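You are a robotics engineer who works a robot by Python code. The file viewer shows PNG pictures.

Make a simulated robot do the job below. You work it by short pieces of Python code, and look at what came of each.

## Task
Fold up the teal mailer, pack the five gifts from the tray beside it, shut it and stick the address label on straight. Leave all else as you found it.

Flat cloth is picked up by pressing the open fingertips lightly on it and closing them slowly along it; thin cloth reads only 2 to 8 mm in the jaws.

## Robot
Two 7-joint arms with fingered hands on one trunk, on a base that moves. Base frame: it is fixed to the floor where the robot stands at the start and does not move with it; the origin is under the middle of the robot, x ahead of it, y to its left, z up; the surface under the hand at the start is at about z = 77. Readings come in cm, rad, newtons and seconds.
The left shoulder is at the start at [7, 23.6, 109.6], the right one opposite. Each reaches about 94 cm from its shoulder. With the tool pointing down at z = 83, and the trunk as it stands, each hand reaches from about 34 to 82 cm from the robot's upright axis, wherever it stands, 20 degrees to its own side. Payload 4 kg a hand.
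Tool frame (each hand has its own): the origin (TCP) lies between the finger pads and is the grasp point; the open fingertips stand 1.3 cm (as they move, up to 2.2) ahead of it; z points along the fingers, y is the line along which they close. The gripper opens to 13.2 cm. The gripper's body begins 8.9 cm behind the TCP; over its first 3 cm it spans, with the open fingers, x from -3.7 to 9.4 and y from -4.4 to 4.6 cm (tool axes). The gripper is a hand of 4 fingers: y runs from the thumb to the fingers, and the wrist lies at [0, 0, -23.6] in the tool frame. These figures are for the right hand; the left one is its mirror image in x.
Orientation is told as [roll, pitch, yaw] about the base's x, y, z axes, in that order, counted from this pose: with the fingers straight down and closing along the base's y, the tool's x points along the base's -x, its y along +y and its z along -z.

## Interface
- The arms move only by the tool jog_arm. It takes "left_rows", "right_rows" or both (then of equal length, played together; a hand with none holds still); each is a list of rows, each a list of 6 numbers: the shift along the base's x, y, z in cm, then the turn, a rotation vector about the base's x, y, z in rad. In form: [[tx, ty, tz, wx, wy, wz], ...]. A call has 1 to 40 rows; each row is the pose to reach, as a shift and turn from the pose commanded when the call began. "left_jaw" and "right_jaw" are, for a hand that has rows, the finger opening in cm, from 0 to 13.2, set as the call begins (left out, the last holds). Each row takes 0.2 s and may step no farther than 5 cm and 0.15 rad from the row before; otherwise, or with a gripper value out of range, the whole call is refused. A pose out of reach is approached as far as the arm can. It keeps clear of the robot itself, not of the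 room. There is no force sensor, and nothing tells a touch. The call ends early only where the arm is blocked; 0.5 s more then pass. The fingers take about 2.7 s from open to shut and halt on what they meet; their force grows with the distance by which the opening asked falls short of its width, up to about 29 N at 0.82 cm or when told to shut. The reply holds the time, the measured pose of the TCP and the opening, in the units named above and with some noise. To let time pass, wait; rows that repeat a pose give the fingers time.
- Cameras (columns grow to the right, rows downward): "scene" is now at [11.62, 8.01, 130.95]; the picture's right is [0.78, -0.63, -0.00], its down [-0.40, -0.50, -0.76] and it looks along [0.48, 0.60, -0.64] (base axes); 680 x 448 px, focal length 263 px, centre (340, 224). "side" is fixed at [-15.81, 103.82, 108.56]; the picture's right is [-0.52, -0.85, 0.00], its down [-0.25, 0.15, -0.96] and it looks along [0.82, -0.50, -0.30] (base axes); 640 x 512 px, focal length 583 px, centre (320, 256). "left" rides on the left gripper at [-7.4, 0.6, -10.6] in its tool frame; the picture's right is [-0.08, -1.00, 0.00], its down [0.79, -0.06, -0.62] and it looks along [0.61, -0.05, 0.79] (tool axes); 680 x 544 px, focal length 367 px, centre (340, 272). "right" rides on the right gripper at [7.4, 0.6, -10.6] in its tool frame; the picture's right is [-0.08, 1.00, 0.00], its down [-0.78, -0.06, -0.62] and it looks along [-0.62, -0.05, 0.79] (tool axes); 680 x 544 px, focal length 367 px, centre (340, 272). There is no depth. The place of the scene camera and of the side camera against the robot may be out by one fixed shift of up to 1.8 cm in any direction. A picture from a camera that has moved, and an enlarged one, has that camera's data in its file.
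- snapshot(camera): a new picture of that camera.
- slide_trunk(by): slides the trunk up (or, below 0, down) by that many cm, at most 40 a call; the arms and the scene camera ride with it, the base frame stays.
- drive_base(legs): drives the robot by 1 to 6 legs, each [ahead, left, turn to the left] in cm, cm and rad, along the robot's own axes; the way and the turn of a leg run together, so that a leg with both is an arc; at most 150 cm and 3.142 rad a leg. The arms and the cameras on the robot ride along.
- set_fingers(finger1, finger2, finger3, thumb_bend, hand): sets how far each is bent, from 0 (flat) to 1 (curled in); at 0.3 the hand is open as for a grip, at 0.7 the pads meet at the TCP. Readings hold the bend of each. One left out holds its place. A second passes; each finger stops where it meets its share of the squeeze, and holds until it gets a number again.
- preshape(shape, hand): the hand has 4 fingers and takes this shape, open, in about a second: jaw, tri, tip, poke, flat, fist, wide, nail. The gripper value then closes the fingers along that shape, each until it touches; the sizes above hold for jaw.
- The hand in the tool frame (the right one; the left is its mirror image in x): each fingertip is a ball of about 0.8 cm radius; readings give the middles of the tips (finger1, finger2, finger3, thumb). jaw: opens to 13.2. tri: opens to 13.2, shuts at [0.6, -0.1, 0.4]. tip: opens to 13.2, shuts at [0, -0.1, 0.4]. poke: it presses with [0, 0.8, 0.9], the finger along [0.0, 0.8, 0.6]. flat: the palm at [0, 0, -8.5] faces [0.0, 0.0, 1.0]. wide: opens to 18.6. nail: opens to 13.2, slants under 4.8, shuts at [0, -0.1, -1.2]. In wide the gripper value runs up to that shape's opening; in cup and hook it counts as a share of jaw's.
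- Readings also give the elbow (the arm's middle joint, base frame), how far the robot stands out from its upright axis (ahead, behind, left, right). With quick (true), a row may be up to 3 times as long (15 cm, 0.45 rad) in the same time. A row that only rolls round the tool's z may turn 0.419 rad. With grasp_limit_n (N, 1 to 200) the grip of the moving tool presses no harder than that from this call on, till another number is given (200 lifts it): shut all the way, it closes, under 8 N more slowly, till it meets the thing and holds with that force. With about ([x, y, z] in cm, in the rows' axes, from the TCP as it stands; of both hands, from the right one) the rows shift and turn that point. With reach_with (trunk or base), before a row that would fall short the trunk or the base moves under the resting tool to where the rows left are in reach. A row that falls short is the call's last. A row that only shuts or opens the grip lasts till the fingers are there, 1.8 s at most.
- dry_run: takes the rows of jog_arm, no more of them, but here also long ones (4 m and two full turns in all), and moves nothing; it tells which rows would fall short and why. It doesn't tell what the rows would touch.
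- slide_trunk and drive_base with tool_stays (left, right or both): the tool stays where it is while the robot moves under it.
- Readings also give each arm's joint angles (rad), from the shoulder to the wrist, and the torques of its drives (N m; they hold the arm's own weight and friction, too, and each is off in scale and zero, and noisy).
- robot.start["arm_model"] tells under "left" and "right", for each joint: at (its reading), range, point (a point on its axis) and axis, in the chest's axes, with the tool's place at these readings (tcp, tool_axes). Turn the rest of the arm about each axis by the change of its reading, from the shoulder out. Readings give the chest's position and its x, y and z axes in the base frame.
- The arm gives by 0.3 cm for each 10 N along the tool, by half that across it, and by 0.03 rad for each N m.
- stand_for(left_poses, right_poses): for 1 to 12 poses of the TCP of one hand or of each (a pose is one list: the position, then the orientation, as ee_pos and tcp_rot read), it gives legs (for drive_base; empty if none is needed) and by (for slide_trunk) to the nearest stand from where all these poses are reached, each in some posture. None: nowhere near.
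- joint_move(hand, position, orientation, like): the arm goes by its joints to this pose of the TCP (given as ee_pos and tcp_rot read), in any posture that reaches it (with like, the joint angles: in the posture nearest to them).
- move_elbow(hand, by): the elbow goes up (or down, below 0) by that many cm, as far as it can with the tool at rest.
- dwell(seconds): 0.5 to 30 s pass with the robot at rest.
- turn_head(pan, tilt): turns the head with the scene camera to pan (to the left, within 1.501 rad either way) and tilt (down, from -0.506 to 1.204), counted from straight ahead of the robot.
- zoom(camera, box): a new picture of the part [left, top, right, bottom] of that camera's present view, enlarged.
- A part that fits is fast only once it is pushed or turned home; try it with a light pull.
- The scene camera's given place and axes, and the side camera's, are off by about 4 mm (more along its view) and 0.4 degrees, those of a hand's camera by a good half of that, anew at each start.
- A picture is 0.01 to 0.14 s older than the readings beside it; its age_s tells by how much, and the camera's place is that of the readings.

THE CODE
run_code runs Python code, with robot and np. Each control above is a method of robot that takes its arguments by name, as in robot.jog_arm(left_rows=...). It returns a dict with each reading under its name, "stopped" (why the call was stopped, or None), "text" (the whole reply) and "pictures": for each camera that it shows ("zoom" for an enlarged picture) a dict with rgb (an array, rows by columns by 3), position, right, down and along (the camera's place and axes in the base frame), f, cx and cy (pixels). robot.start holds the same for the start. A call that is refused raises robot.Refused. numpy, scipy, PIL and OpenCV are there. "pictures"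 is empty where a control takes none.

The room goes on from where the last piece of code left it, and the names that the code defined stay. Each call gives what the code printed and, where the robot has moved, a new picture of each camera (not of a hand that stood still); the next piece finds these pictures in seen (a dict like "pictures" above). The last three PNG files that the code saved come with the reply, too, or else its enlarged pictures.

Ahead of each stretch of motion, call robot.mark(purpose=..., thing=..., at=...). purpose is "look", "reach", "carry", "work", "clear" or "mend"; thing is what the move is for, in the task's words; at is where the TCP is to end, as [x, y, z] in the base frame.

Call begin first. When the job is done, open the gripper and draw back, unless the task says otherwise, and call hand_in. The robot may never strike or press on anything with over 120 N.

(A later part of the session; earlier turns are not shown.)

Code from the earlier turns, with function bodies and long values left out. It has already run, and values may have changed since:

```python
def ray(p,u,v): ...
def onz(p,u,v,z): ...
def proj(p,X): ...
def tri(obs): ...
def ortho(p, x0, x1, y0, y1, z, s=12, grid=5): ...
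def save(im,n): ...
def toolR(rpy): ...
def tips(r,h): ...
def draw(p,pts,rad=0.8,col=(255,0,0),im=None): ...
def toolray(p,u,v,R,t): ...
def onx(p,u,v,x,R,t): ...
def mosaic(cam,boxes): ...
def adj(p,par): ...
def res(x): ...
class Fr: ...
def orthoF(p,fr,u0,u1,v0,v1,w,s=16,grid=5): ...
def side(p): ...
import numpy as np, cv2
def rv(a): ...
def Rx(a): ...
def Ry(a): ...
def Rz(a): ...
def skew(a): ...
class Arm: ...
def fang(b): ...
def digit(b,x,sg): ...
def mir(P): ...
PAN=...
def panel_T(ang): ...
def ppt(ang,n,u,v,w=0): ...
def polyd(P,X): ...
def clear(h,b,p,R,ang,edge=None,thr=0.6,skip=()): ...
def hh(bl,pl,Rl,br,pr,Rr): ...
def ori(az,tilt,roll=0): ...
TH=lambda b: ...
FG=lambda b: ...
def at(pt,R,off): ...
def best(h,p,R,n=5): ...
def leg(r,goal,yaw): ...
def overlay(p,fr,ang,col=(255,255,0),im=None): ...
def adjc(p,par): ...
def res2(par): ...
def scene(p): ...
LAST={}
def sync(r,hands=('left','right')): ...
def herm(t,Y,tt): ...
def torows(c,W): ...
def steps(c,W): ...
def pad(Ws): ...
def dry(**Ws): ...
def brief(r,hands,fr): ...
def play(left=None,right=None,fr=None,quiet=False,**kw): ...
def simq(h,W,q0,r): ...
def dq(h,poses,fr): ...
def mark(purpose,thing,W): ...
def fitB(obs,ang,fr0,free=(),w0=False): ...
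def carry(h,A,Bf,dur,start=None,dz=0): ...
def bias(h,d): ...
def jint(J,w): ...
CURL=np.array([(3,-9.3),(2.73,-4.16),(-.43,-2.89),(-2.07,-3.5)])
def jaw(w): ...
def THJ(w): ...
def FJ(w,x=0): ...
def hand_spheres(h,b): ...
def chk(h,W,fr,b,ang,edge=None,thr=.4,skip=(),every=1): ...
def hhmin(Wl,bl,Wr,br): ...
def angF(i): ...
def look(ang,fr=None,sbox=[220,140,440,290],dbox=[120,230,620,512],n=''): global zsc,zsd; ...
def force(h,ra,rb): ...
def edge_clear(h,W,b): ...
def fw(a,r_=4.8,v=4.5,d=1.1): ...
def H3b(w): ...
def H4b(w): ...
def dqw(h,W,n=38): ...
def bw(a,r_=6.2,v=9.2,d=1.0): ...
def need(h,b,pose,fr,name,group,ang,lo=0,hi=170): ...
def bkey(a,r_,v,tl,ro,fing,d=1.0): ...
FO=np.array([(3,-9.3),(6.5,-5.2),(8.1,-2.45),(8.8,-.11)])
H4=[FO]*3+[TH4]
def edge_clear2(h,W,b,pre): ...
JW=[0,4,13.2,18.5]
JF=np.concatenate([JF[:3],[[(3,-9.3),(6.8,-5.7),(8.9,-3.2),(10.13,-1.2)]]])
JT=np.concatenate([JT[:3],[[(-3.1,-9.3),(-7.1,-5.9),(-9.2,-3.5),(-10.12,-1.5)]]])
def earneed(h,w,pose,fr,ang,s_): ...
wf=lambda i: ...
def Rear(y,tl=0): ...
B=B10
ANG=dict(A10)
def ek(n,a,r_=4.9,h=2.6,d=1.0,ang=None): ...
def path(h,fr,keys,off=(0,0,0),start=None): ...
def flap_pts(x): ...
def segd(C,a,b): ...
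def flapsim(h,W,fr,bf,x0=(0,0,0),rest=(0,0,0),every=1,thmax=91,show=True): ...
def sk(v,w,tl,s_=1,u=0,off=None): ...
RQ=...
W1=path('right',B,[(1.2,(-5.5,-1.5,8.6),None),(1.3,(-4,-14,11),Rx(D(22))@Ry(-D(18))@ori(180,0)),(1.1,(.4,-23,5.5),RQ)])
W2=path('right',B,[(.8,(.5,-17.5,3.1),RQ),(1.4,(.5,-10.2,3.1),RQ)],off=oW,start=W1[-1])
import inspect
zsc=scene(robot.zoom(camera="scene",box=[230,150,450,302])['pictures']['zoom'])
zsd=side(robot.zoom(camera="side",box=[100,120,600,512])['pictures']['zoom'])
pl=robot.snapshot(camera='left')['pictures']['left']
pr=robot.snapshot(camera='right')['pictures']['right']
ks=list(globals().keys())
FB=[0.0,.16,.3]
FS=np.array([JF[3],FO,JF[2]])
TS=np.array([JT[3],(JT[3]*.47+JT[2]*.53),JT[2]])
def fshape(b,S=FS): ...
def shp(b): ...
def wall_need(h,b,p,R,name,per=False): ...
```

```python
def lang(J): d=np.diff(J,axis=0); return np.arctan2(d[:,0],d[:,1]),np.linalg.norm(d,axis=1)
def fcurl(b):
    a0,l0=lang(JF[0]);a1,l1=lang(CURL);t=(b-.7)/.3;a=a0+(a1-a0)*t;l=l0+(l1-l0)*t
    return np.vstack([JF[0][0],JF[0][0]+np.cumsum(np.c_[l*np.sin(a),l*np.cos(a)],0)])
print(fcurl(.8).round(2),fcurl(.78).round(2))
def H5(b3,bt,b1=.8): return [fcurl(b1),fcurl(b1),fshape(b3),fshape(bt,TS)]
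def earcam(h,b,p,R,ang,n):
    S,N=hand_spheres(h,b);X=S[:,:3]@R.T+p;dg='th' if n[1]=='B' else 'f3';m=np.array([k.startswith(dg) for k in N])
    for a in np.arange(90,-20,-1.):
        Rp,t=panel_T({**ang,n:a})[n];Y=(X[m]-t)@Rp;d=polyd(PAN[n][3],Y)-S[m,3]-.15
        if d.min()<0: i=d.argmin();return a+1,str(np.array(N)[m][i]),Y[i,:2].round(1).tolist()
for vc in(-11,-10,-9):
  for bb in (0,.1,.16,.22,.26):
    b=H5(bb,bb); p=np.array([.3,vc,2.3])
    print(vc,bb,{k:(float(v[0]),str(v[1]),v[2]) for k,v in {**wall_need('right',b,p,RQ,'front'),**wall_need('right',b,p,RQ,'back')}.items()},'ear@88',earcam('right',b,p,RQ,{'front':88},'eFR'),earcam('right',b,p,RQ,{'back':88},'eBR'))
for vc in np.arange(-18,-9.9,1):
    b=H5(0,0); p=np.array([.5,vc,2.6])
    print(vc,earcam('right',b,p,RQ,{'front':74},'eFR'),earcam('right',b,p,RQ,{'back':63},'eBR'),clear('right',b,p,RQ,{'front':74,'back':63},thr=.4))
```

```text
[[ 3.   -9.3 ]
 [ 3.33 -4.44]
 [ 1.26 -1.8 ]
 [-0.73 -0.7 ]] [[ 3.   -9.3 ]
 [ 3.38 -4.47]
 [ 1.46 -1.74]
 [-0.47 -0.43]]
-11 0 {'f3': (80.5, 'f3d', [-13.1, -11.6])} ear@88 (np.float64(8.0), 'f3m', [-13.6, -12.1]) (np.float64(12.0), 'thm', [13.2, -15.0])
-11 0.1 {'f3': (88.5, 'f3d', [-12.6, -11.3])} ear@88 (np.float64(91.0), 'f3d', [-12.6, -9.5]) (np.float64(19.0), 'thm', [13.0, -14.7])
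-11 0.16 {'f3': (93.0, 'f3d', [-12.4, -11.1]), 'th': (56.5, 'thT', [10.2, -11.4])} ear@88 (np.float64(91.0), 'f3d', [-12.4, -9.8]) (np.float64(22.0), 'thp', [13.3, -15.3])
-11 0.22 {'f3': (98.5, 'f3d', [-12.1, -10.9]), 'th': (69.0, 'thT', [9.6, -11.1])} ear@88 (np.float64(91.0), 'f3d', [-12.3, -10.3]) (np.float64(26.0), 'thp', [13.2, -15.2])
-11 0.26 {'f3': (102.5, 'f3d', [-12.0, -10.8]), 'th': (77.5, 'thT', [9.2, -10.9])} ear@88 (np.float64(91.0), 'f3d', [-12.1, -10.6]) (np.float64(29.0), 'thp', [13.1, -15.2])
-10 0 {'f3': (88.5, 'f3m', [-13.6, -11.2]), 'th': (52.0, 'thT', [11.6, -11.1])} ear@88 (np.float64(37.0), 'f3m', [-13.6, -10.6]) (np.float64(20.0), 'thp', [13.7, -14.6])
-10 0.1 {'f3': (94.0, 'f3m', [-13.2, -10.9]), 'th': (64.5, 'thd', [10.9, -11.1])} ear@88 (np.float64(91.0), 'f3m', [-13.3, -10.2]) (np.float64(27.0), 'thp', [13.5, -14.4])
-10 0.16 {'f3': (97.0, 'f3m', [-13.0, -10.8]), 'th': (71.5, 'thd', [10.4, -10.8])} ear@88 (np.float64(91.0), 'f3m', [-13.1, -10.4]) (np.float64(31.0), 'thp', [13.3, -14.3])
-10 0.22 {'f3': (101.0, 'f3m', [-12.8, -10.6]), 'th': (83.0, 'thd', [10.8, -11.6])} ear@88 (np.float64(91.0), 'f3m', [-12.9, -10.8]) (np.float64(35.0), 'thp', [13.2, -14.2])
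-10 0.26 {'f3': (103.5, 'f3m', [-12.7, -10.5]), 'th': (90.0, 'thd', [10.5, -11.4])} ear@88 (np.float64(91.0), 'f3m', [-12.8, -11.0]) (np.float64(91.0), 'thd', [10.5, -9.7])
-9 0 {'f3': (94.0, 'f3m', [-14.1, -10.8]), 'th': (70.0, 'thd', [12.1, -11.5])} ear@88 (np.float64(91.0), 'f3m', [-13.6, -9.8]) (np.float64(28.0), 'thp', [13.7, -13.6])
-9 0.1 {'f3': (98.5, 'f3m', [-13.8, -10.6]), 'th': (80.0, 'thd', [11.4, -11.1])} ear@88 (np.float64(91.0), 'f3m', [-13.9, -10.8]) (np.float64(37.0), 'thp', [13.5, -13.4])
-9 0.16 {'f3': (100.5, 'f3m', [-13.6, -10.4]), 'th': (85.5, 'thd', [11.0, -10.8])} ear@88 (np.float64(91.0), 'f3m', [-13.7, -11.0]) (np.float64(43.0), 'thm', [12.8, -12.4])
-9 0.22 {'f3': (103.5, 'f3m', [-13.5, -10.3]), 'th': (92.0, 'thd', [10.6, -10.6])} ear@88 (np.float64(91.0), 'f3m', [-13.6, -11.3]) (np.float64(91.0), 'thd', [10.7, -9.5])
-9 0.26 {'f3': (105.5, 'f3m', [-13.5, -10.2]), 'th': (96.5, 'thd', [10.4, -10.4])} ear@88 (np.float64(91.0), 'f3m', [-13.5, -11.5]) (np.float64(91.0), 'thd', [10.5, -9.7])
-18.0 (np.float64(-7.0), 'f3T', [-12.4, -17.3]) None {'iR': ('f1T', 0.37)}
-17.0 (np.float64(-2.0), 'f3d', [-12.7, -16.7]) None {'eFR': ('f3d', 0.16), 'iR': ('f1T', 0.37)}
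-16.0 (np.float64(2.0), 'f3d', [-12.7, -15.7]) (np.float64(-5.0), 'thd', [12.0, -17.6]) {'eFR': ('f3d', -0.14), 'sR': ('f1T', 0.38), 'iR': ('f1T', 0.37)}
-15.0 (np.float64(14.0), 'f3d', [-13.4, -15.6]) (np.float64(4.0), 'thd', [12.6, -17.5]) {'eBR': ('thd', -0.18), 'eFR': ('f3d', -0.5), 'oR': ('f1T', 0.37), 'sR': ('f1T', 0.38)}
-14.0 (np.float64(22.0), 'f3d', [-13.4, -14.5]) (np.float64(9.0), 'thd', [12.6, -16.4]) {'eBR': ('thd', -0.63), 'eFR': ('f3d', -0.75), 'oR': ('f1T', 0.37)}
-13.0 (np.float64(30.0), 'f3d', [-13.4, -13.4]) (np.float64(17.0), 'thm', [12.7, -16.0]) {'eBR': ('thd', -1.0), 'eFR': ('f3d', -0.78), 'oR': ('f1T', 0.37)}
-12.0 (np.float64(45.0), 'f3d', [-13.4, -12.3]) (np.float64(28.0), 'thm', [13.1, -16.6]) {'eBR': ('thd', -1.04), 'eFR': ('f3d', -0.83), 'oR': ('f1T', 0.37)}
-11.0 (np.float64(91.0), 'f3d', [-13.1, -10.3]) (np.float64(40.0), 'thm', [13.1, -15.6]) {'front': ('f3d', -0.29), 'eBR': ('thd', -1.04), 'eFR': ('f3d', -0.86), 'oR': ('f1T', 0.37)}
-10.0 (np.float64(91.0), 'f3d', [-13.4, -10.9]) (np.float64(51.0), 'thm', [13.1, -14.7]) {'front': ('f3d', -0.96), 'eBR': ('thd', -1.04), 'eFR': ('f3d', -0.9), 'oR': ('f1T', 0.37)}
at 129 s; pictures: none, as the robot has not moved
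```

```python
chk('right',W1,B,H4,ANG,thr=.15,skip=('base',))
print(edge_clear('right',W1,H4), dqw('right',W1))
robot.mark(purpose='reach',thing='front and back walls of the teal mailer',at=[float(x) for x in B.w([0,-10,2.3])])
r=play(right=W1,fr=B)
r=robot.set_fingers(finger1=.8,finger2=.8,finger3=0.0,thumb_bend=0.0,hand='right')
print(r['right_fingertips'],r['right_bend']); brief(r,('right','left'),B)
```

```text
right 0 {'table': ('f3T', -6.61)}
right 1 {'table': ('f3T', -5.13)}
right 2 {'table': ('f3T', -3.16)}
right 3 {'table': ('f3T', -1.09)}
(0.72, 'thT', 0) ('every row is in reach', 1)
clock 134.1
right tcp [  0.43 -23.31   5.27] err [ 0.03 -0.31 -0.23] rot err [0.09 0.69 0.66] w 8.71 [0.16, 0.16, 0.16, 0.67]
   tips [[-8.36, -25.08, 3.87], [-8.4, -23.49, 5.45], [-8.31, -21.93, 7.05], [1.46, -23.27, 5.12]] 
   q [1.484, 0.241, -2.443, 0.438, -0.602, 1.511, -1.145] tq [23.7, 0.37, 1.13, -7.3, -0.07, 0.89, 0.11]
[[2.26, 3.13, 1.11], [-0.04, 3.13, 1.08], [-2.25, 10.45, -1.32], [-0.06, -7.21, 0.14]] [0.54, 0.54, 0.0, 0.39]
right tcp [  0.43 -23.3    5.27] err [ 0.03 -0.3  -0.23] rot err [0.32 0.65 0.62] w 9.14 [0.54, 0.54, 0.0, 0.39]
   tips [[-2.71, -24.13, 2.92], [-2.71, -22.54, 4.57], [-9.99, -22.77, 7.92], [7.64, -23.08, 5.13]] 
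   q [1.484, 0.241, -2.443, 0.438, -0.602, 1.511, -1.145] tq [23.72, -0.05, 1.14, -7.31, 0.01, 0.91, 0.07]
left tcp [0.45 8.54 8.37] err [-0.08 -0.07 -0.06] rot err [ 0.63 -0.41  0.23] w 4.58 [0.55, 0.57, 0.56, 0.56]
   tips [[-1.92, 5.17, 8.76], [0.35, 5.52, 8.75], [2.66, 5.43, 8.84], [0.49, 11.52, 7.1]] 
   q [1.745, 0.672, -1.932, 1.901, -0.998, 0.026, 1.627] tq [15.27, -1.34, 7.78, 1.04, 0.11, -0.2, -0.05]
at 135 s; pictures: scene, right, side
```

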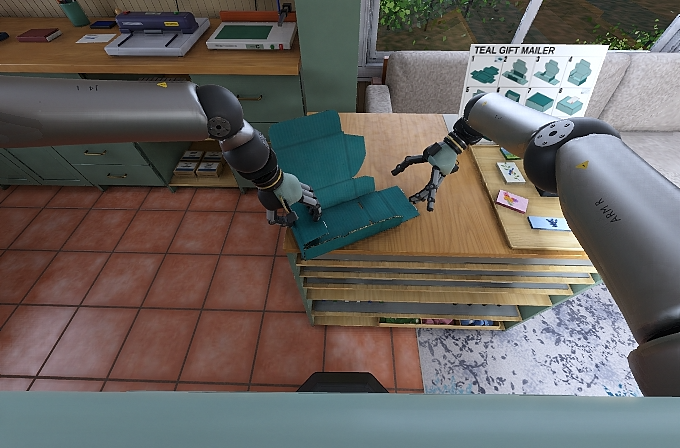

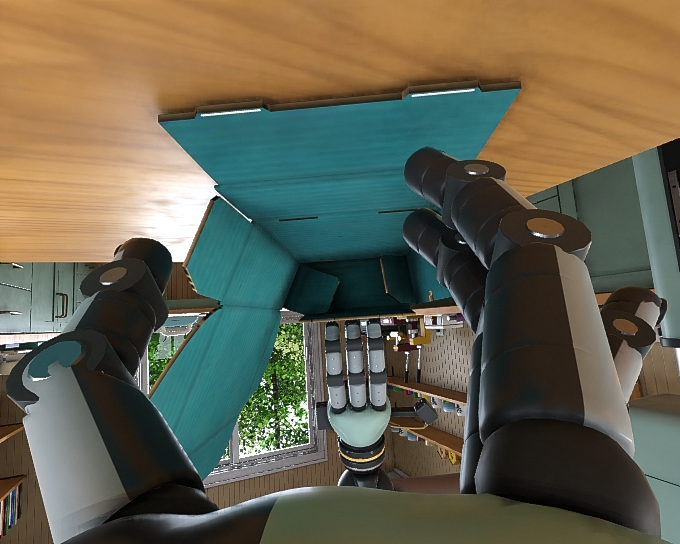

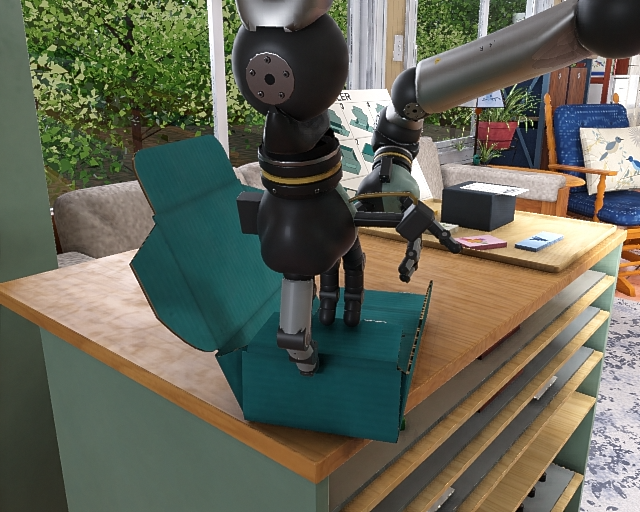

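```python
sync(r,('right',))
s_=robot.snapshot(camera='right'); print(s_.keys(), s_['text'][:300]); pr=s_['pictures']['right']
zr=robot.zoom(camera='right',box=[240,200,480,392])['pictures']['zoom']
A0={**ANG,'front':76}
save(overlay(pr,B,A0),'a.png'); save(overlay(zr,B,A0),'b.png')
zsc=scene(robot.zoom(camera="scene",box=[250,150,450,282])['pictures']['zoom']); save(overlay(zsc,B,A0),'c.png')
```

```text
dict_keys(['stopped', 'text', 'taken', 'pictures']) taken
at 135 s; pictures: a.png, b.png, c.png
```

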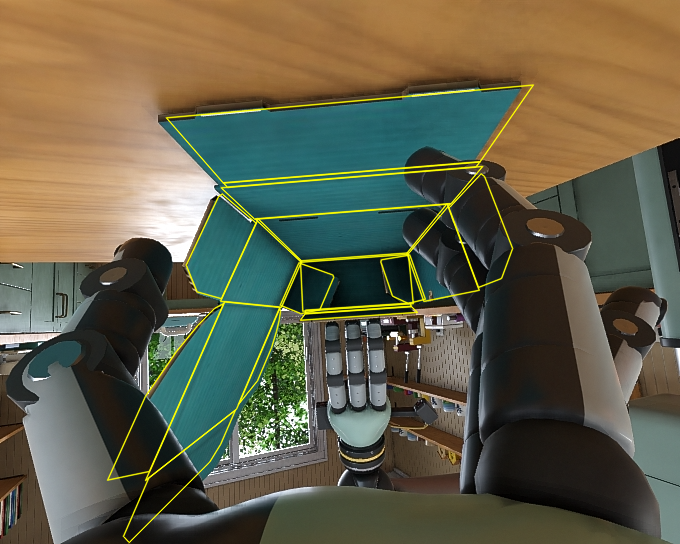

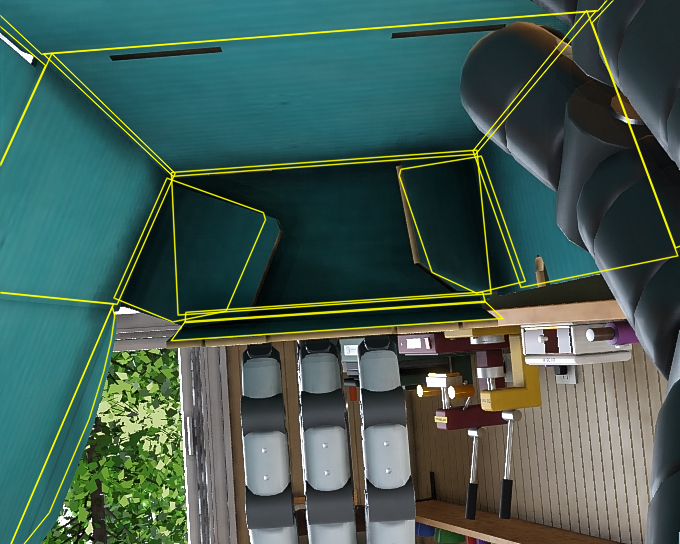

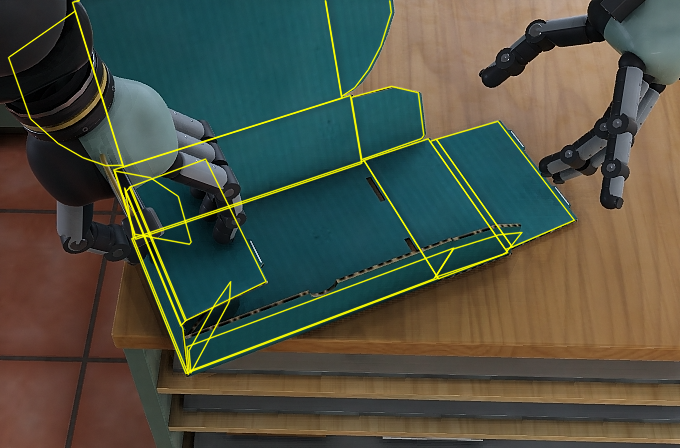

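```python
Wa=path('right',B,[(1.4,(0.9,-19.6,4.0),RQ)])
r=play(right=Wa,fr=B); print(r['right_fingertips'],r['right_bend'])
```

```text
clock 137.3
right tcp [  1.   -19.59   4.01] err [0.1  0.01 0.01] rot err [-0.02  0.28  0.2 ] w 7.73 [0.8, 0.8, 0.0, 0.3]
   tips [[1.86, -21.87, 2.98], [1.82, -20.11, 4.54], [-9.44, -18.96, 6.59], [10.8, -20.29, 4.7]] 
   q [1.501, 0.262, -2.316, 0.588, -0.714, 1.339, -1.196] tq [23.43, 0.41, 2.34, -6.6, 0.06, 0.92, 0.07]
[[2.34, -0.86, -0.89], [0.0, -0.82, -0.75], [-2.25, 10.45, -1.32], [0.0, -9.79, -1.04]] [0.8, 0.8, 0.0, 0.3]
at 137 s; pictures: scene, right, side
```

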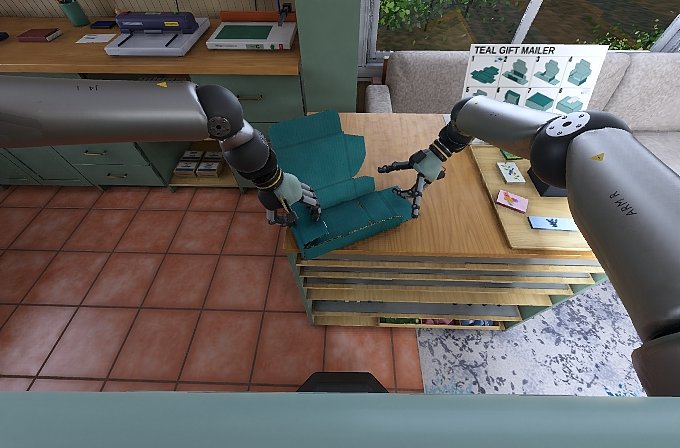

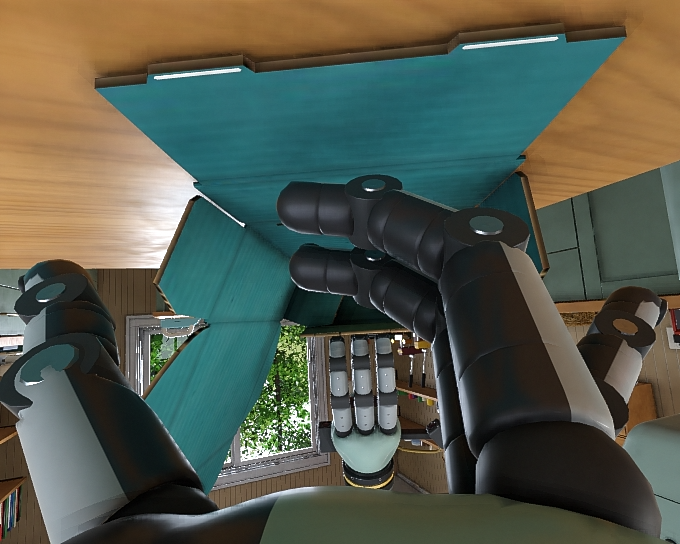

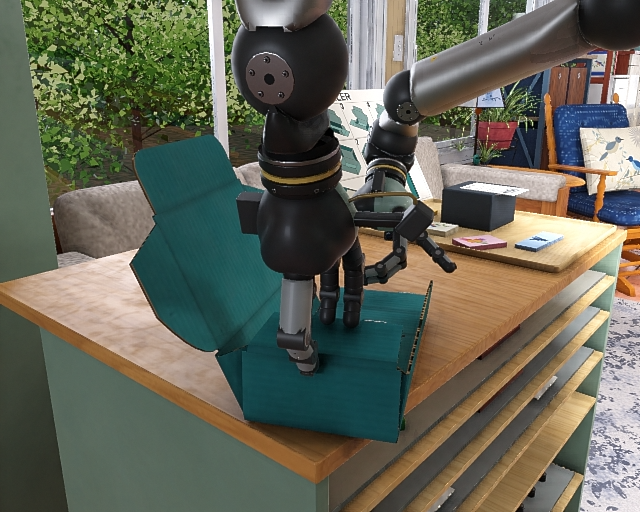

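```python
FS[0]=np.array([(3,-9.3),(6.9,-5.8),(9.1,-3.3),(10.45,-1.32)])
def fset(b): J=digit(b,0,1)[:,1:].copy(); J[0]=(3,-9.3); return J
def H5(b3,bt,b1=.56): return [fset(b1),fset(b1),fshape(b3),fshape(bt,TS)]
print(fset(.56).round(2))
for u0,vc in((0.3,-10),(0,-10),(0,-9.6)):
  for bb in (0,.1,.16,.22,.26):
    b=H5(bb,bb); p=np.array([u0,vc,3.4])
    print(u0,vc,bb,{k:(float(v[0]),str(v[1]),v[2]) for k,v in {**wall_need('right',b,p,RQ,'front'),**wall_need('right',b,p,RQ,'back')}.items()},'ear@88',earcam('right',b,p,RQ,{'front':88},'eFR'),earcam('right',b,p,RQ,{'back':88},'eBR'))
for u0 in (1.3,1.8):
  for vc in np.arange(-18,-9.9,1):
    b=H5(0,0); p=np.array([u0,vc,3.8])
    print(u0,vc,clear('right',b,p,RQ,{'front':84,'back':63},thr=.4))
```

```text
[[ 3.   -9.3 ]
 [ 4.75 -4.21]
 [ 4.25 -1.05]
 [ 3.06  1.04]]
0.3 -10 0 {'f2': (120.5, 'f2d', [-11.8, -10.7]), 'f3': (82.0, 'f3d', [-14.3, -10.7]), 'th': (59.0, 'thT', [12.4, -11.1])} ear@88 None (np.float64(-3.0), 'thm', [13.8, -13.7])
0.3 -10 0.1 {'f2': (120.5, 'f2d', [-11.8, -10.7]), 'f3': (90.0, 'f3d', [-13.7, -10.3]), 'th': (70.0, 'thd', [11.8, -11.1])} ear@88 (np.float64(91.0), 'f3d', [-13.8, -9.5]) (np.float64(15.0), 'thm', [14.1, -13.8])
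0.3 -10 0.16 {'f2': (120.5, 'f2d', [-11.8, -10.7]), 'f3': (93.5, 'f3d', [-13.5, -10.1]), 'th': (76.0, 'thd', [11.4, -10.8])} ear@88 (np.float64(91.0), 'f3d', [-13.5, -9.9]) (np.float64(23.0), 'thm', [13.9, -13.6])
0.3 -10 0.22 {'f2': (120.5, 'f2d', [-11.8, -10.7]), 'f3': (98.0, 'f3d', [-13.2, -9.9]), 'th': (84.5, 'thd', [11.8, -11.6])} ear@88 (np.float64(91.0), 'f3d', [-13.4, -10.3]) (np.float64(31.0), 'thm', [13.7, -13.4])
0.3 -10 0.26 {'f2': (120.5, 'f2d', [-11.8, -10.7]), 'f3': (100.5, 'f3d', [-13.1, -9.8]), 'th': (90.0, 'thd', [11.6, -11.4])} ear@88 (np.float64(91.0), 'f3d', [-13.2, -10.6]) (np.float64(91.0), 'thd', [11.6, -9.8])
0 -10 0 {'f2': (120.5, 'f2d', [-11.7, -10.7]), 'f3': (79.0, 'f3d', [-14.4, -10.7]), 'th': (61.5, 'thT', [12.2, -11.1])} ear@88 None (np.float64(3.0), 'thm', [13.8, -13.6])
0 -10 0.1 {'f2': (120.5, 'f2d', [-11.7, -10.7]), 'f3': (87.5, 'f3d', [-13.8, -10.3]), 'th': (73.0, 'thd', [11.7, -11.1])} ear@88 None (np.float64(20.0), 'thm', [14.0, -13.9])
0 -10 0.16 {'f2': (120.5, 'f2d', [-11.7, -10.7]), 'f3': (91.0, 'f3d', [-13.5, -10.1]), 'th': (80.0, 'thd', [11.2, -10.8])} ear@88 (np.float64(91.0), 'f3d', [-13.5, -9.6]) (np.float64(28.0), 'thm', [13.9, -13.7])
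0 -10 0.22 {'f2': (120.5, 'f2d', [-11.7, -10.7]), 'f3': (95.5, 'f3m', [-14.0, -10.6]), 'th': (88.0, 'thd', [11.8, -11.6])} ear@88 (np.float64(91.0), 'f3d', [-13.4, -10.0]) (np.float64(91.0), 'thd', [11.8, -9.8])
0 -10 0.26 {'f2': (120.5, 'f2d', [-11.7, -10.7]), 'f3': (98.0, 'f3m', [-13.9, -10.5]), 'th': (93.5, 'thd', [11.5, -11.4])} ear@88 (np.float64(91.0), 'f3d', [-13.2, -10.3]) (np.float64(91.0), 'thd', [11.6, -10.1])
0 -9.6 0 {'f2': (120.5, 'f2d', [-11.7, -10.3]), 'f3': (79.0, 'f3d', [-14.4, -10.3]), 'th': (66.5, 'thd', [12.5, -11.1])} ear@88 None (np.float64(3.0), 'thm', [13.8, -13.2])
0 -9.6 0.1 {'f2': (120.5, 'f2d', [-11.7, -10.3]), 'f3': (87.5, 'f3d', [-13.8, -9.9]), 'th': (78.5, 'thd', [12.5, -11.7])} ear@88 None (np.float64(23.0), 'thm', [14.0, -13.4])
0 -9.6 0.16 {'f2': (120.5, 'f2d', [-11.7, -10.3]), 'f3': (91.0, 'f3d', [-13.5, -9.7]), 'th': (86.0, 'thd', [12.1, -11.4])} ear@88 None (np.float64(32.0), 'thm', [13.9, -13.3])
0 -9.6 0.22 {'f2': (120.5, 'f2d', [-11.7, -10.3]), 'f3': (95.5, 'f3m', [-14.0, -10.2]), 'th': (92.5, 'thd', [11.7, -11.2])} ear@88 (np.float64(91.0), 'f3m', [-14.0, -10.5]) (np.float64(91.0), 'thd', [11.8, -9.8])
0 -9.6 0.26 {'f2': (120.5, 'f2d', [-11.7, -10.3]), 'f3': (98.0, 'f3m', [-13.9, -10.1]), 'th': (97.0, 'thd', [11.5, -11.0])} ear@88 (np.float64(91.0), 'f3m', [-13.9, -10.8]) (np.float64(91.0), 'thd', [11.6, -10.1])
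1.3 -18.0 {'iR': ('f1T', 0.34)}
1.3 -17.0 {'sR': ('f1T', 0.34), 'iR': ('f1T', 0.34)}
1.3 -16.0 {'oR': ('f1T', 0.34)}
1.3 -15.0 {'eFR': ('f3d', 0.4), 'oR': ('f1T', 0.34)}
1.3 -14.0 {'eFR': ('f3d', 0.33), 'oR': ('f1T', 0.34)}
1.3 -13.0 {'eBR': ('thd', 0.17), 'eFR': ('f3d', 0.28), 'oR': ('f1T', 0.34)}
1.3 -12.0 {'eBR': ('thd', -0.17), 'eFR': ('f3d', 0.22), 'oR': ('f1T', 0.34)}
1.3 -11.0 {'front': ('f3d', 0.21), 'eBR': ('thd', -0.22), 'eFR': ('f3d', 0.17), 'dR': ('thd', 0.24), 'oR': ('f1T', 0.34)}
1.3 -10.0 {'base': ('f1T', 0.34), 'front': ('f3d', -0.07), 'eBR': ('thd', -0.27), 'eFR': ('f3d', 0.12), 'dR': ('thd', -0.35), 'oR': ('f1T', 0.34)}
1.8 -18.0 {'iR': ('f1T', 0.34)}
1.8 -17.0 {'sR': ('f1T', 0.34), 'iR': ('f1T', 0.34)}
1.8 -16.0 {'eFR': ('f3T', 0.34), 'oR': ('f1T', 0.34)}
1.8 -15.0 {'eFR': ('f3d', 0.01), 'oR': ('f1T', 0.34)}
1.8 -14.0 {'eFR': ('f3d', -0.07), 'oR': ('f1T', 0.34)}
1.8 -13.0 {'eFR': ('f3d', -0.11), 'oR': ('f1T', 0.34)}
1.8 -12.0 {'eBR': ('thd', 0.24), 'eFR': ('f3d', -0.14), 'oR': ('f1T', 0.34)}
1.8 -11.0 {'front': ('f3d', -0.25), 'eBR': ('thd', 0.2), 'eFR': ('f3d', -0.18), 'dR': ('thd', 0.28), 'oR': ('f1T', 0.34)}
1.8 -10.0 {'base': ('f1T', 0.34), 'front': ('f3d', -0.3), 'eBR': ('thd', 0.16), 'eFR': ('f3d', 0.01), 'dR': ('thm', -0.22), 'oR': ('f1T', 0.34)}
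at 137 s; pictures: none, as the robot has not moved
```

```python
r=robot.set_fingers(finger1=.56,finger2=.56,hand='right'); print(r['right_fingertips'],r['right_bend'])
rRfree=r
Wb=path('right',B,[(1.0,(1.4,-14.5,3.85),RQ),(.7,(1.2,-11.6,3.85),RQ),(.7,(.4,-10.1,3.7),RQ),(.6,(.4,-10.1,3.05),RQ)])
r=play(right=Wb,fr=B); print(r['right_fingertips'],r['right_bend']); brief(r,('left',),B)
```

```text
[[2.26, 3.16, 0.53], [-0.03, 3.11, 0.52], [-2.25, 10.45, -1.32], [-0.03, -9.68, -1.05]] [0.56, 0.56, 0.0, 0.23]
clock 142.1
right tcp [  0.53 -10.     3.31] err [0.13 0.1  0.26] rot err [-0.14  0.04 -0.16] w 11.96 [0.57, 0.56, 0.0, 0.31]
   tips [[-2.34, -11.23, 1.44], [-2.58, -9.6, 2.96], [-10.19, -9.55, 6.16], [10.74, -11.01, 4.26]] 
   q [1.497, 0.358, -2.023, 0.96, -0.82, 0.951, -1.133] tq [20.26, -1.69, 4.51, -2.87, 0.03, 0.8, -0.06]
[[2.2, 2.87, 0.45], [-0.03, 3.11, 0.52], [-2.3, 10.72, -1.72], [0.02, -10.21, -1.37]] [0.57, 0.56, 0.0, 0.31]
left tcp [0.45 8.56 8.33] err [-0.08 -0.04 -0.1 ] rot err [ 0.63 -0.24  0.12] w 4.59 [0.56, 0.56, 0.56, 0.56]
   tips [[-1.78, 5.54, 8.82], [0.38, 5.46, 8.68], [2.66, 5.4, 8.83], [0.49, 11.55, 7.06]] 
   q [1.745, 0.67, -1.934, 1.899, -0.998, 0.026, 1.625] tq [15.23, -1.73, 8.34, 0.75, 0.26, 0.04, -0.07]
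at 142 s; pictures: scene, right, side
```

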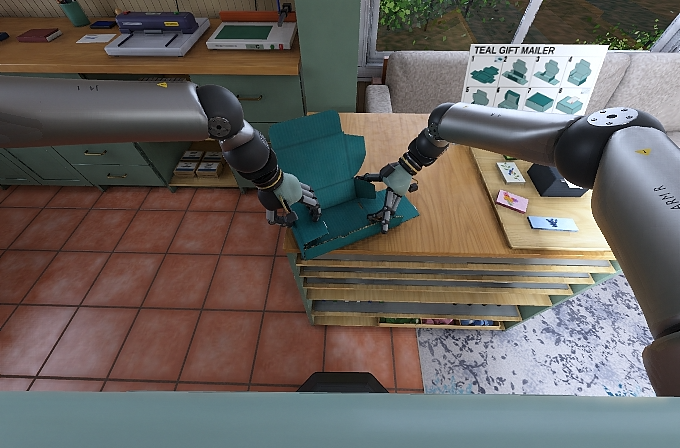

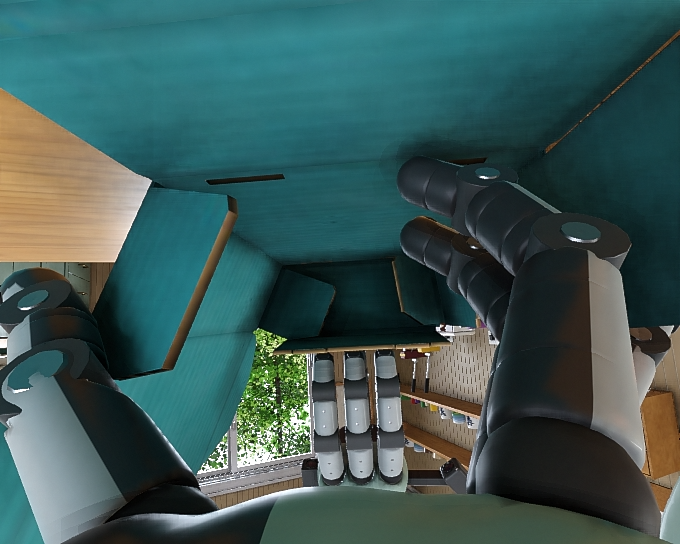

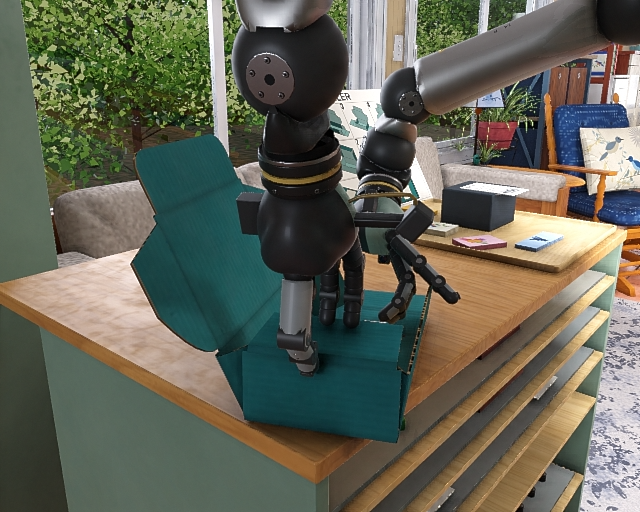

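```python
pr=seen['right']
zr=robot.zoom(camera='right',box=[380,120,520,232])['pictures']['zoom']
A0={**ANG,'front':84,'eBR':30}
save(overlay(pr,B,A0),'a.png'); save(zr['rgb'],'b.png')
zsc=scene(robot.zoom(camera="scene",box=[250,150,450,282])['pictures']['zoom']); save(overlay(zsc,B,A0),'c.png')
tp=tips(r,'right'); print(proj(zr,tp[:1]), proj(zr,B.w(np.array([[*B.l(tp[0])[:2],.3]]))))
```

```text
[[188.27 324.88]] [[174.33 161.74]]
at 142 s; pictures: a.png, b.png, c.png
```

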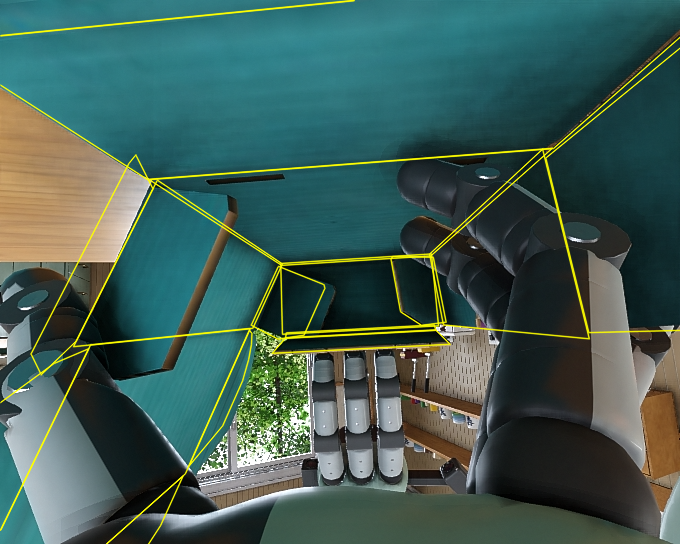

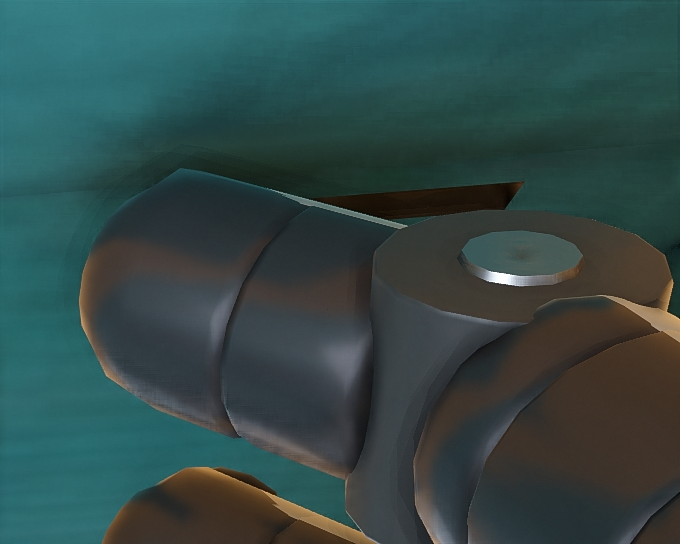

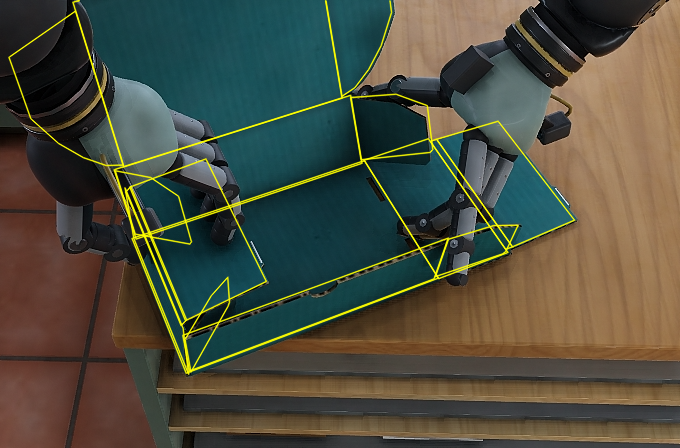

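```python
RL=ori(-90,29); Wl=path('left',B,[(1.2,(0.2,12.6,6.3),RL)],off=THJ(4.6))
Wr=path('right',B,[(1.2,(.4,-10.1,2.8),RQ)])
print(B.l(Wl[-1][0]+Wl[-1][1]@FJ(4.6)))
robot.mark(purpose='mend',thing='left side wall and ears of the teal mailer',at=[float(x) for x in Wl[-1][0]])
r=play(left=Wl,right=Wr,fr=B)
robot.mark(purpose='work',thing='front and back walls of the teal mailer',at=[float(x) for x in Wr[-1][0]])
r=robot.set_fingers(finger3=.08,thumb_bend=.24,hand='right'); print(r['right_fingertips'],r['right_bend']); brief(r,('right',),B)
```

```text
[0.2  7.05 9.21]
clock 143.9
left tcp [0.05 9.86 7.71] err [-0.15 -0.09 -0.47] rot err [ 1.16 -0.34  0.28] w 4.67 [0.56, 0.57, 0.56, 0.56]
   tips [[-2.2, 6.77, 8.73], [-0.01, 6.95, 8.67], [2.29, 6.88, 8.83], [0.1, 12.65, 5.81]] 
   q [1.665, 0.88, -1.922, 2.011, -0.805, -0.044, 1.501] tq [15.34, -1.18, 10.09, 1.3, 0.81, 0.13, -0.05]
right tcp [  0.31 -10.06   3.26] err [-0.09  0.04  0.46] rot err [-0.31  0.61  0.  ] w 11.55 [0.58, 0.56, 0.0, 0.25]
   tips [[-2.58, -11.31, 1.42], [-2.81, -9.68, 2.94], [-9.92, -9.36, 5.89], [10.25, -10.78, 3.96]] 
   q [1.499, 0.346, -2.037, 0.941, -0.824, 0.969, -1.134] tq [17.7, -0.89, 3.18, -2.74, 0.16, -0.22, -0.1]
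[[2.28, 3.3, 0.59], [-0.03, 3.11, 0.52], [-2.32, 9.87, -0.88], [0.03, -9.98, -1.23]] [0.55, 0.56, 0.04, 0.24]
right tcp [  0.46 -10.14   3.25] err [ 0.06 -0.04  0.45] rot err [-0.08  0.53  0.21] w 12.1 [0.55, 0.56, 0.04, 0.24]
   tips [[-2.85, -11.35, 1.25], [-2.65, -9.77, 2.93], [-9.39, -9.16, 5.6], [10.45, -11.0, 4.01]] 
   q [1.499, 0.344, -2.04, 0.937, -0.822, 0.976, -1.14] tq [16.65, -1.96, 2.71, -3.4, 0.39, -0.63, -0.1]
at 145 s; pictures: scene, left, side
```

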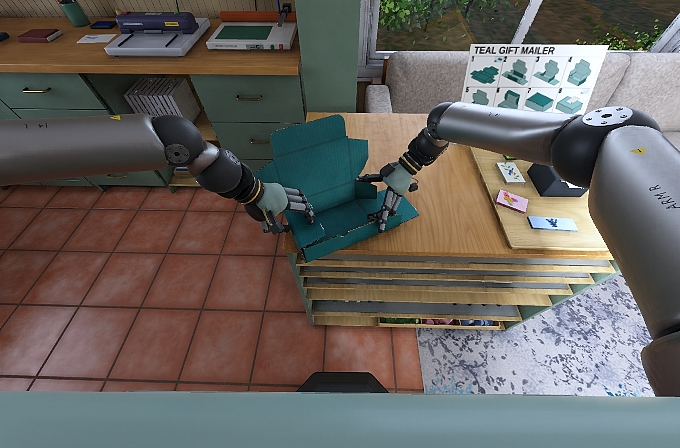

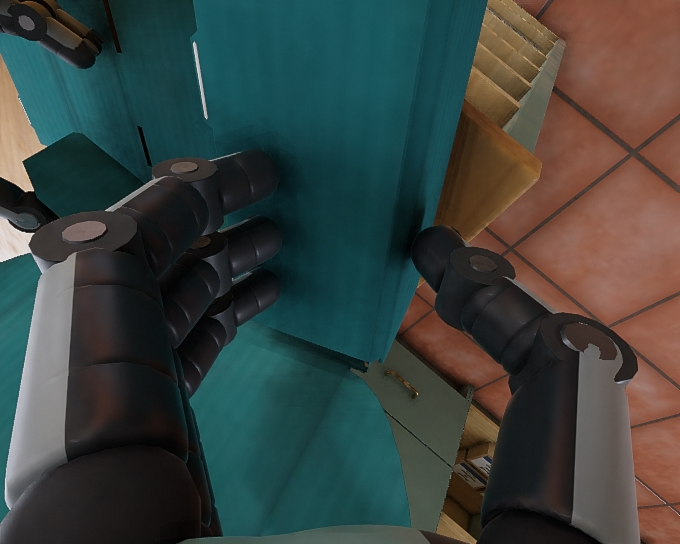

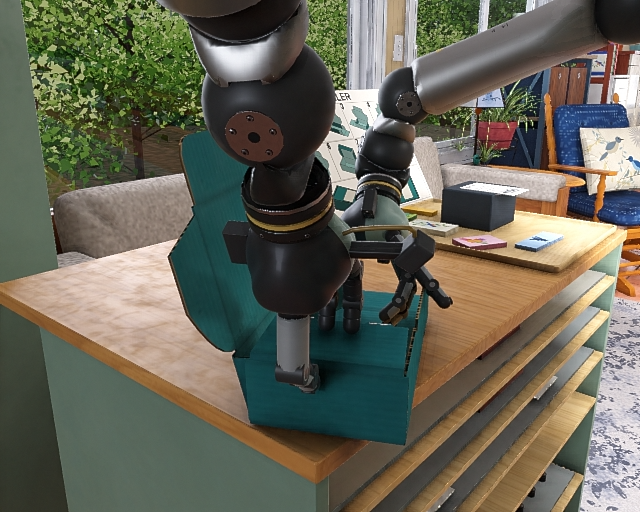

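```python
pr=robot.snapshot(camera='right')['pictures']['right']
zr=robot.zoom(camera='right',box=[240,210,480,402])['pictures']['zoom']
A0={**ANG,'front':86,'back':78,'eBR':40,'oL':84,'eBL':100,'eFL':100}
def gam(im,g=.6): return (255*(im/255.)**g).astype(np.uint8)
save(overlay(pr,B,A0,im=gam(pr['rgb'])),'a.png'); save(gam(zr['rgb']),'b.png')
zsc=scene(robot.zoom(camera="scene",box=[250,130,450,272])['pictures']['zoom']); save(overlay(zsc,B,A0),'c.png')
```

```text
at 145 s; pictures: a.png, b.png, c.png
```

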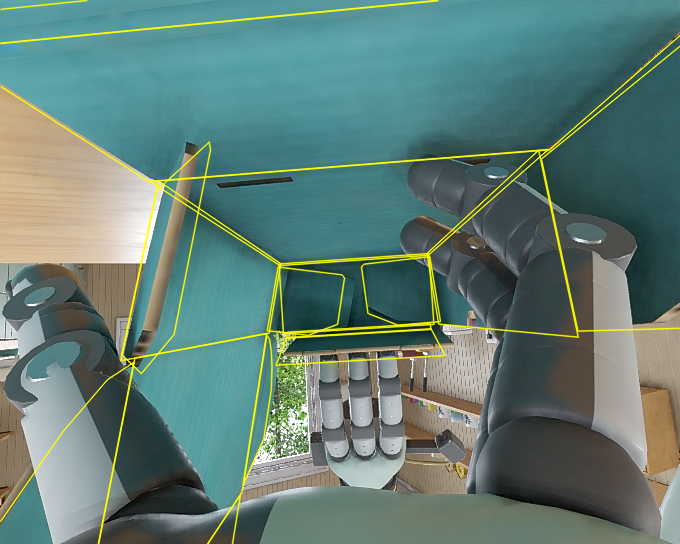

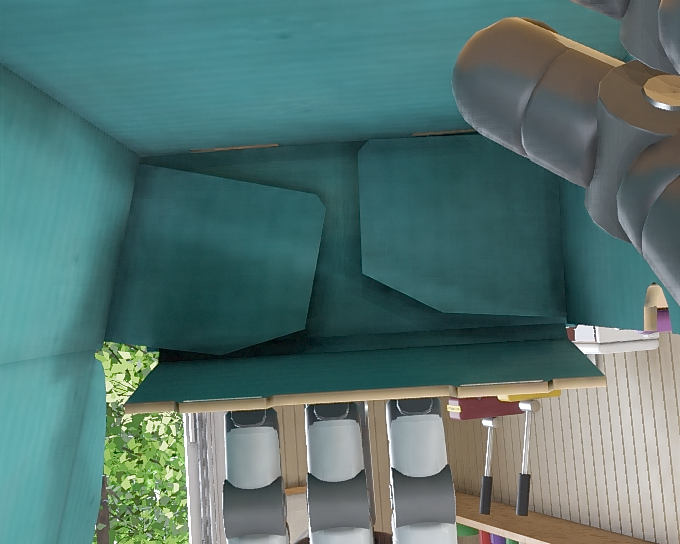

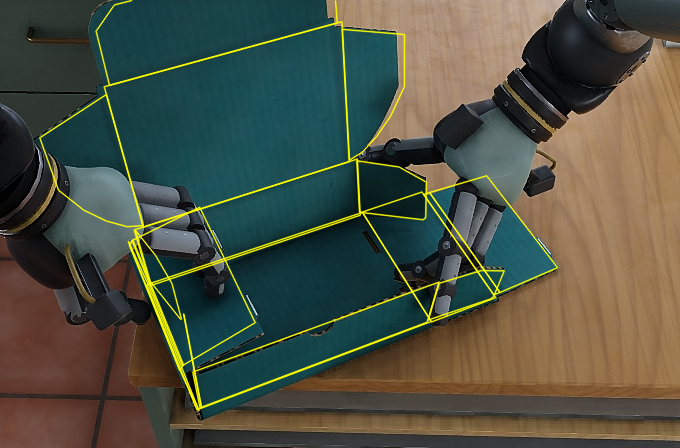

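```python
obs=[(zr,140,157,'base',(6.75,10.65,.15)),(zr,191,151,'base',(5.05,10.15,.15)),(zr,278,145,'base',(2.2,10.15,.15)),(zr,413,135,'base',(-2.2,10.15,.15)),
 (pr,218,185,'base',(5.05,-10.15,.15)),(pr,293,179,'base',(2.2,-10.15,.15)),
 (zr,326,203,'eBL',(7.37,16.85,.15)),(zr,305,330,'eBL',(11.6,16.95,.15)),(zr,222,354,'eBL',(12.95,14.45,.15)),
 (zr,363,145,'eFL',(-7.37,16.85,.15)),(zr,362,273,'eFL',(-11.6,16.95,.15)),(zr,442,312,'eFL',(-12.95,14.45,.15)),(zr,567,318,'eFL',(-13.15,10.55,.15)),
 (zr,124,408,'iL',(6.3,24.25,0)),(zr,606,382,'iL',(-6.3,24.25,0))]
B11,A11=fitB(obs,{**A0,'sL':40,'iL':40},B,free=('front','back','eBL','eFL','iL'))
print(B.l(B11.o),np.degrees(B11.yaw-B.yaw))
save(overlay(zr,B11,A11,im=gam(zr['rgb'])),'a.png')
```

```text
fit [-19.85   7.97   0.  ] 26.1 {'front': 92.7, 'back': 76.3, 'lid': 0.7, 'eBL': 83.6, 'eFL': 83.1, 'eFR': -2, 'eBR': 40, 'oL': 84, 'sL': 40, 'iL': 48.6} res [0.08 0.02 0.03 0.03 0.05 0.02 0.18 0.13 0.08 0.07 0.1  0.02 0.06 0.06 0.04]
[-0.51  0.15  0.  ] 1.503097310440364
at 145 s; pictures: a.png
```

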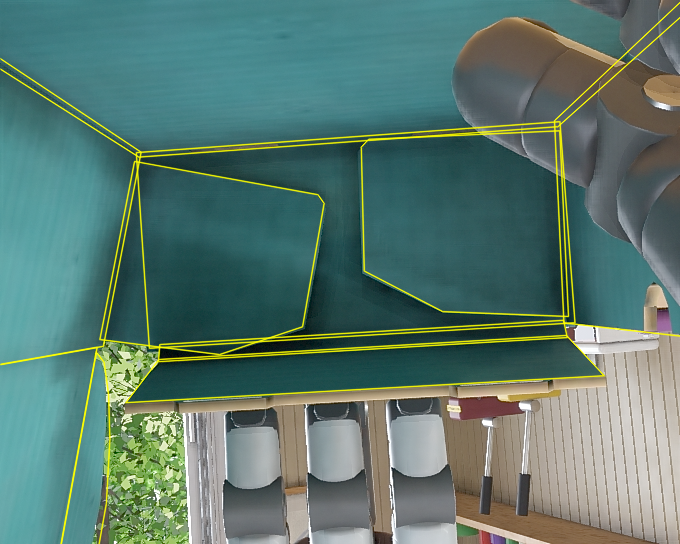

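```python
B=B11; ANG=A11
r=robot.set_fingers(finger3=0.0,thumb_bend=.28,hand='right'); print(r['right_fingertips'],r['right_bend']); brief(r,('right','left'),B)
zr=robot.zoom(camera='right',box=[240,210,480,402])['pictures']['zoom']
save(overlay(zr,B,{**ANG,'front':88,'back':88},im=gam(zr['rgb'])),'a.png')
```

```text
[[2.29, 3.22, 0.67], [-0.03, 3.11, 0.52], [-2.28, 10.62, -1.57], [0.0, -7.77, 0.33]] [0.55, 0.56, 0.0, 0.32]
right tcp [  0.67 -10.33   3.23] err [ 0.03 -0.07  0.43] rot err [-0.17  0.74 -0.33] w 9.62 [0.55, 0.56, 0.0, 0.32]
   tips [[-2.61, -11.38, 1.18], [-2.43, -9.85, 2.92], [-9.89, -9.48, 6.09], [8.44, -10.35, 2.9]] 
   q [1.499, 0.347, -2.035, 0.942, -0.826, 0.967, -1.131] tq [17.77, -2.2, 2.86, -3.7, 0.66, -0.77, -0.28]
left tcp [0.81 9.63 7.72] err [-0.16 -0.14 -0.46] rot err [ 1.15 -0.37  0.4 ] w 4.64 [0.56, 0.57, 0.56, 0.56]
   tips [[-1.52, 6.73, 8.64], [0.68, 6.73, 8.68], [2.99, 6.6, 8.84], [0.94, 12.43, 5.82]] 
   q [1.665, 0.878, -1.922, 2.009, -0.805, -0.044, 1.501] tq [15.38, -1.1, 9.74, 1.45, 0.75, 0.2, -0.1]
at 146 s; pictures: scene, right, side, a.png
```

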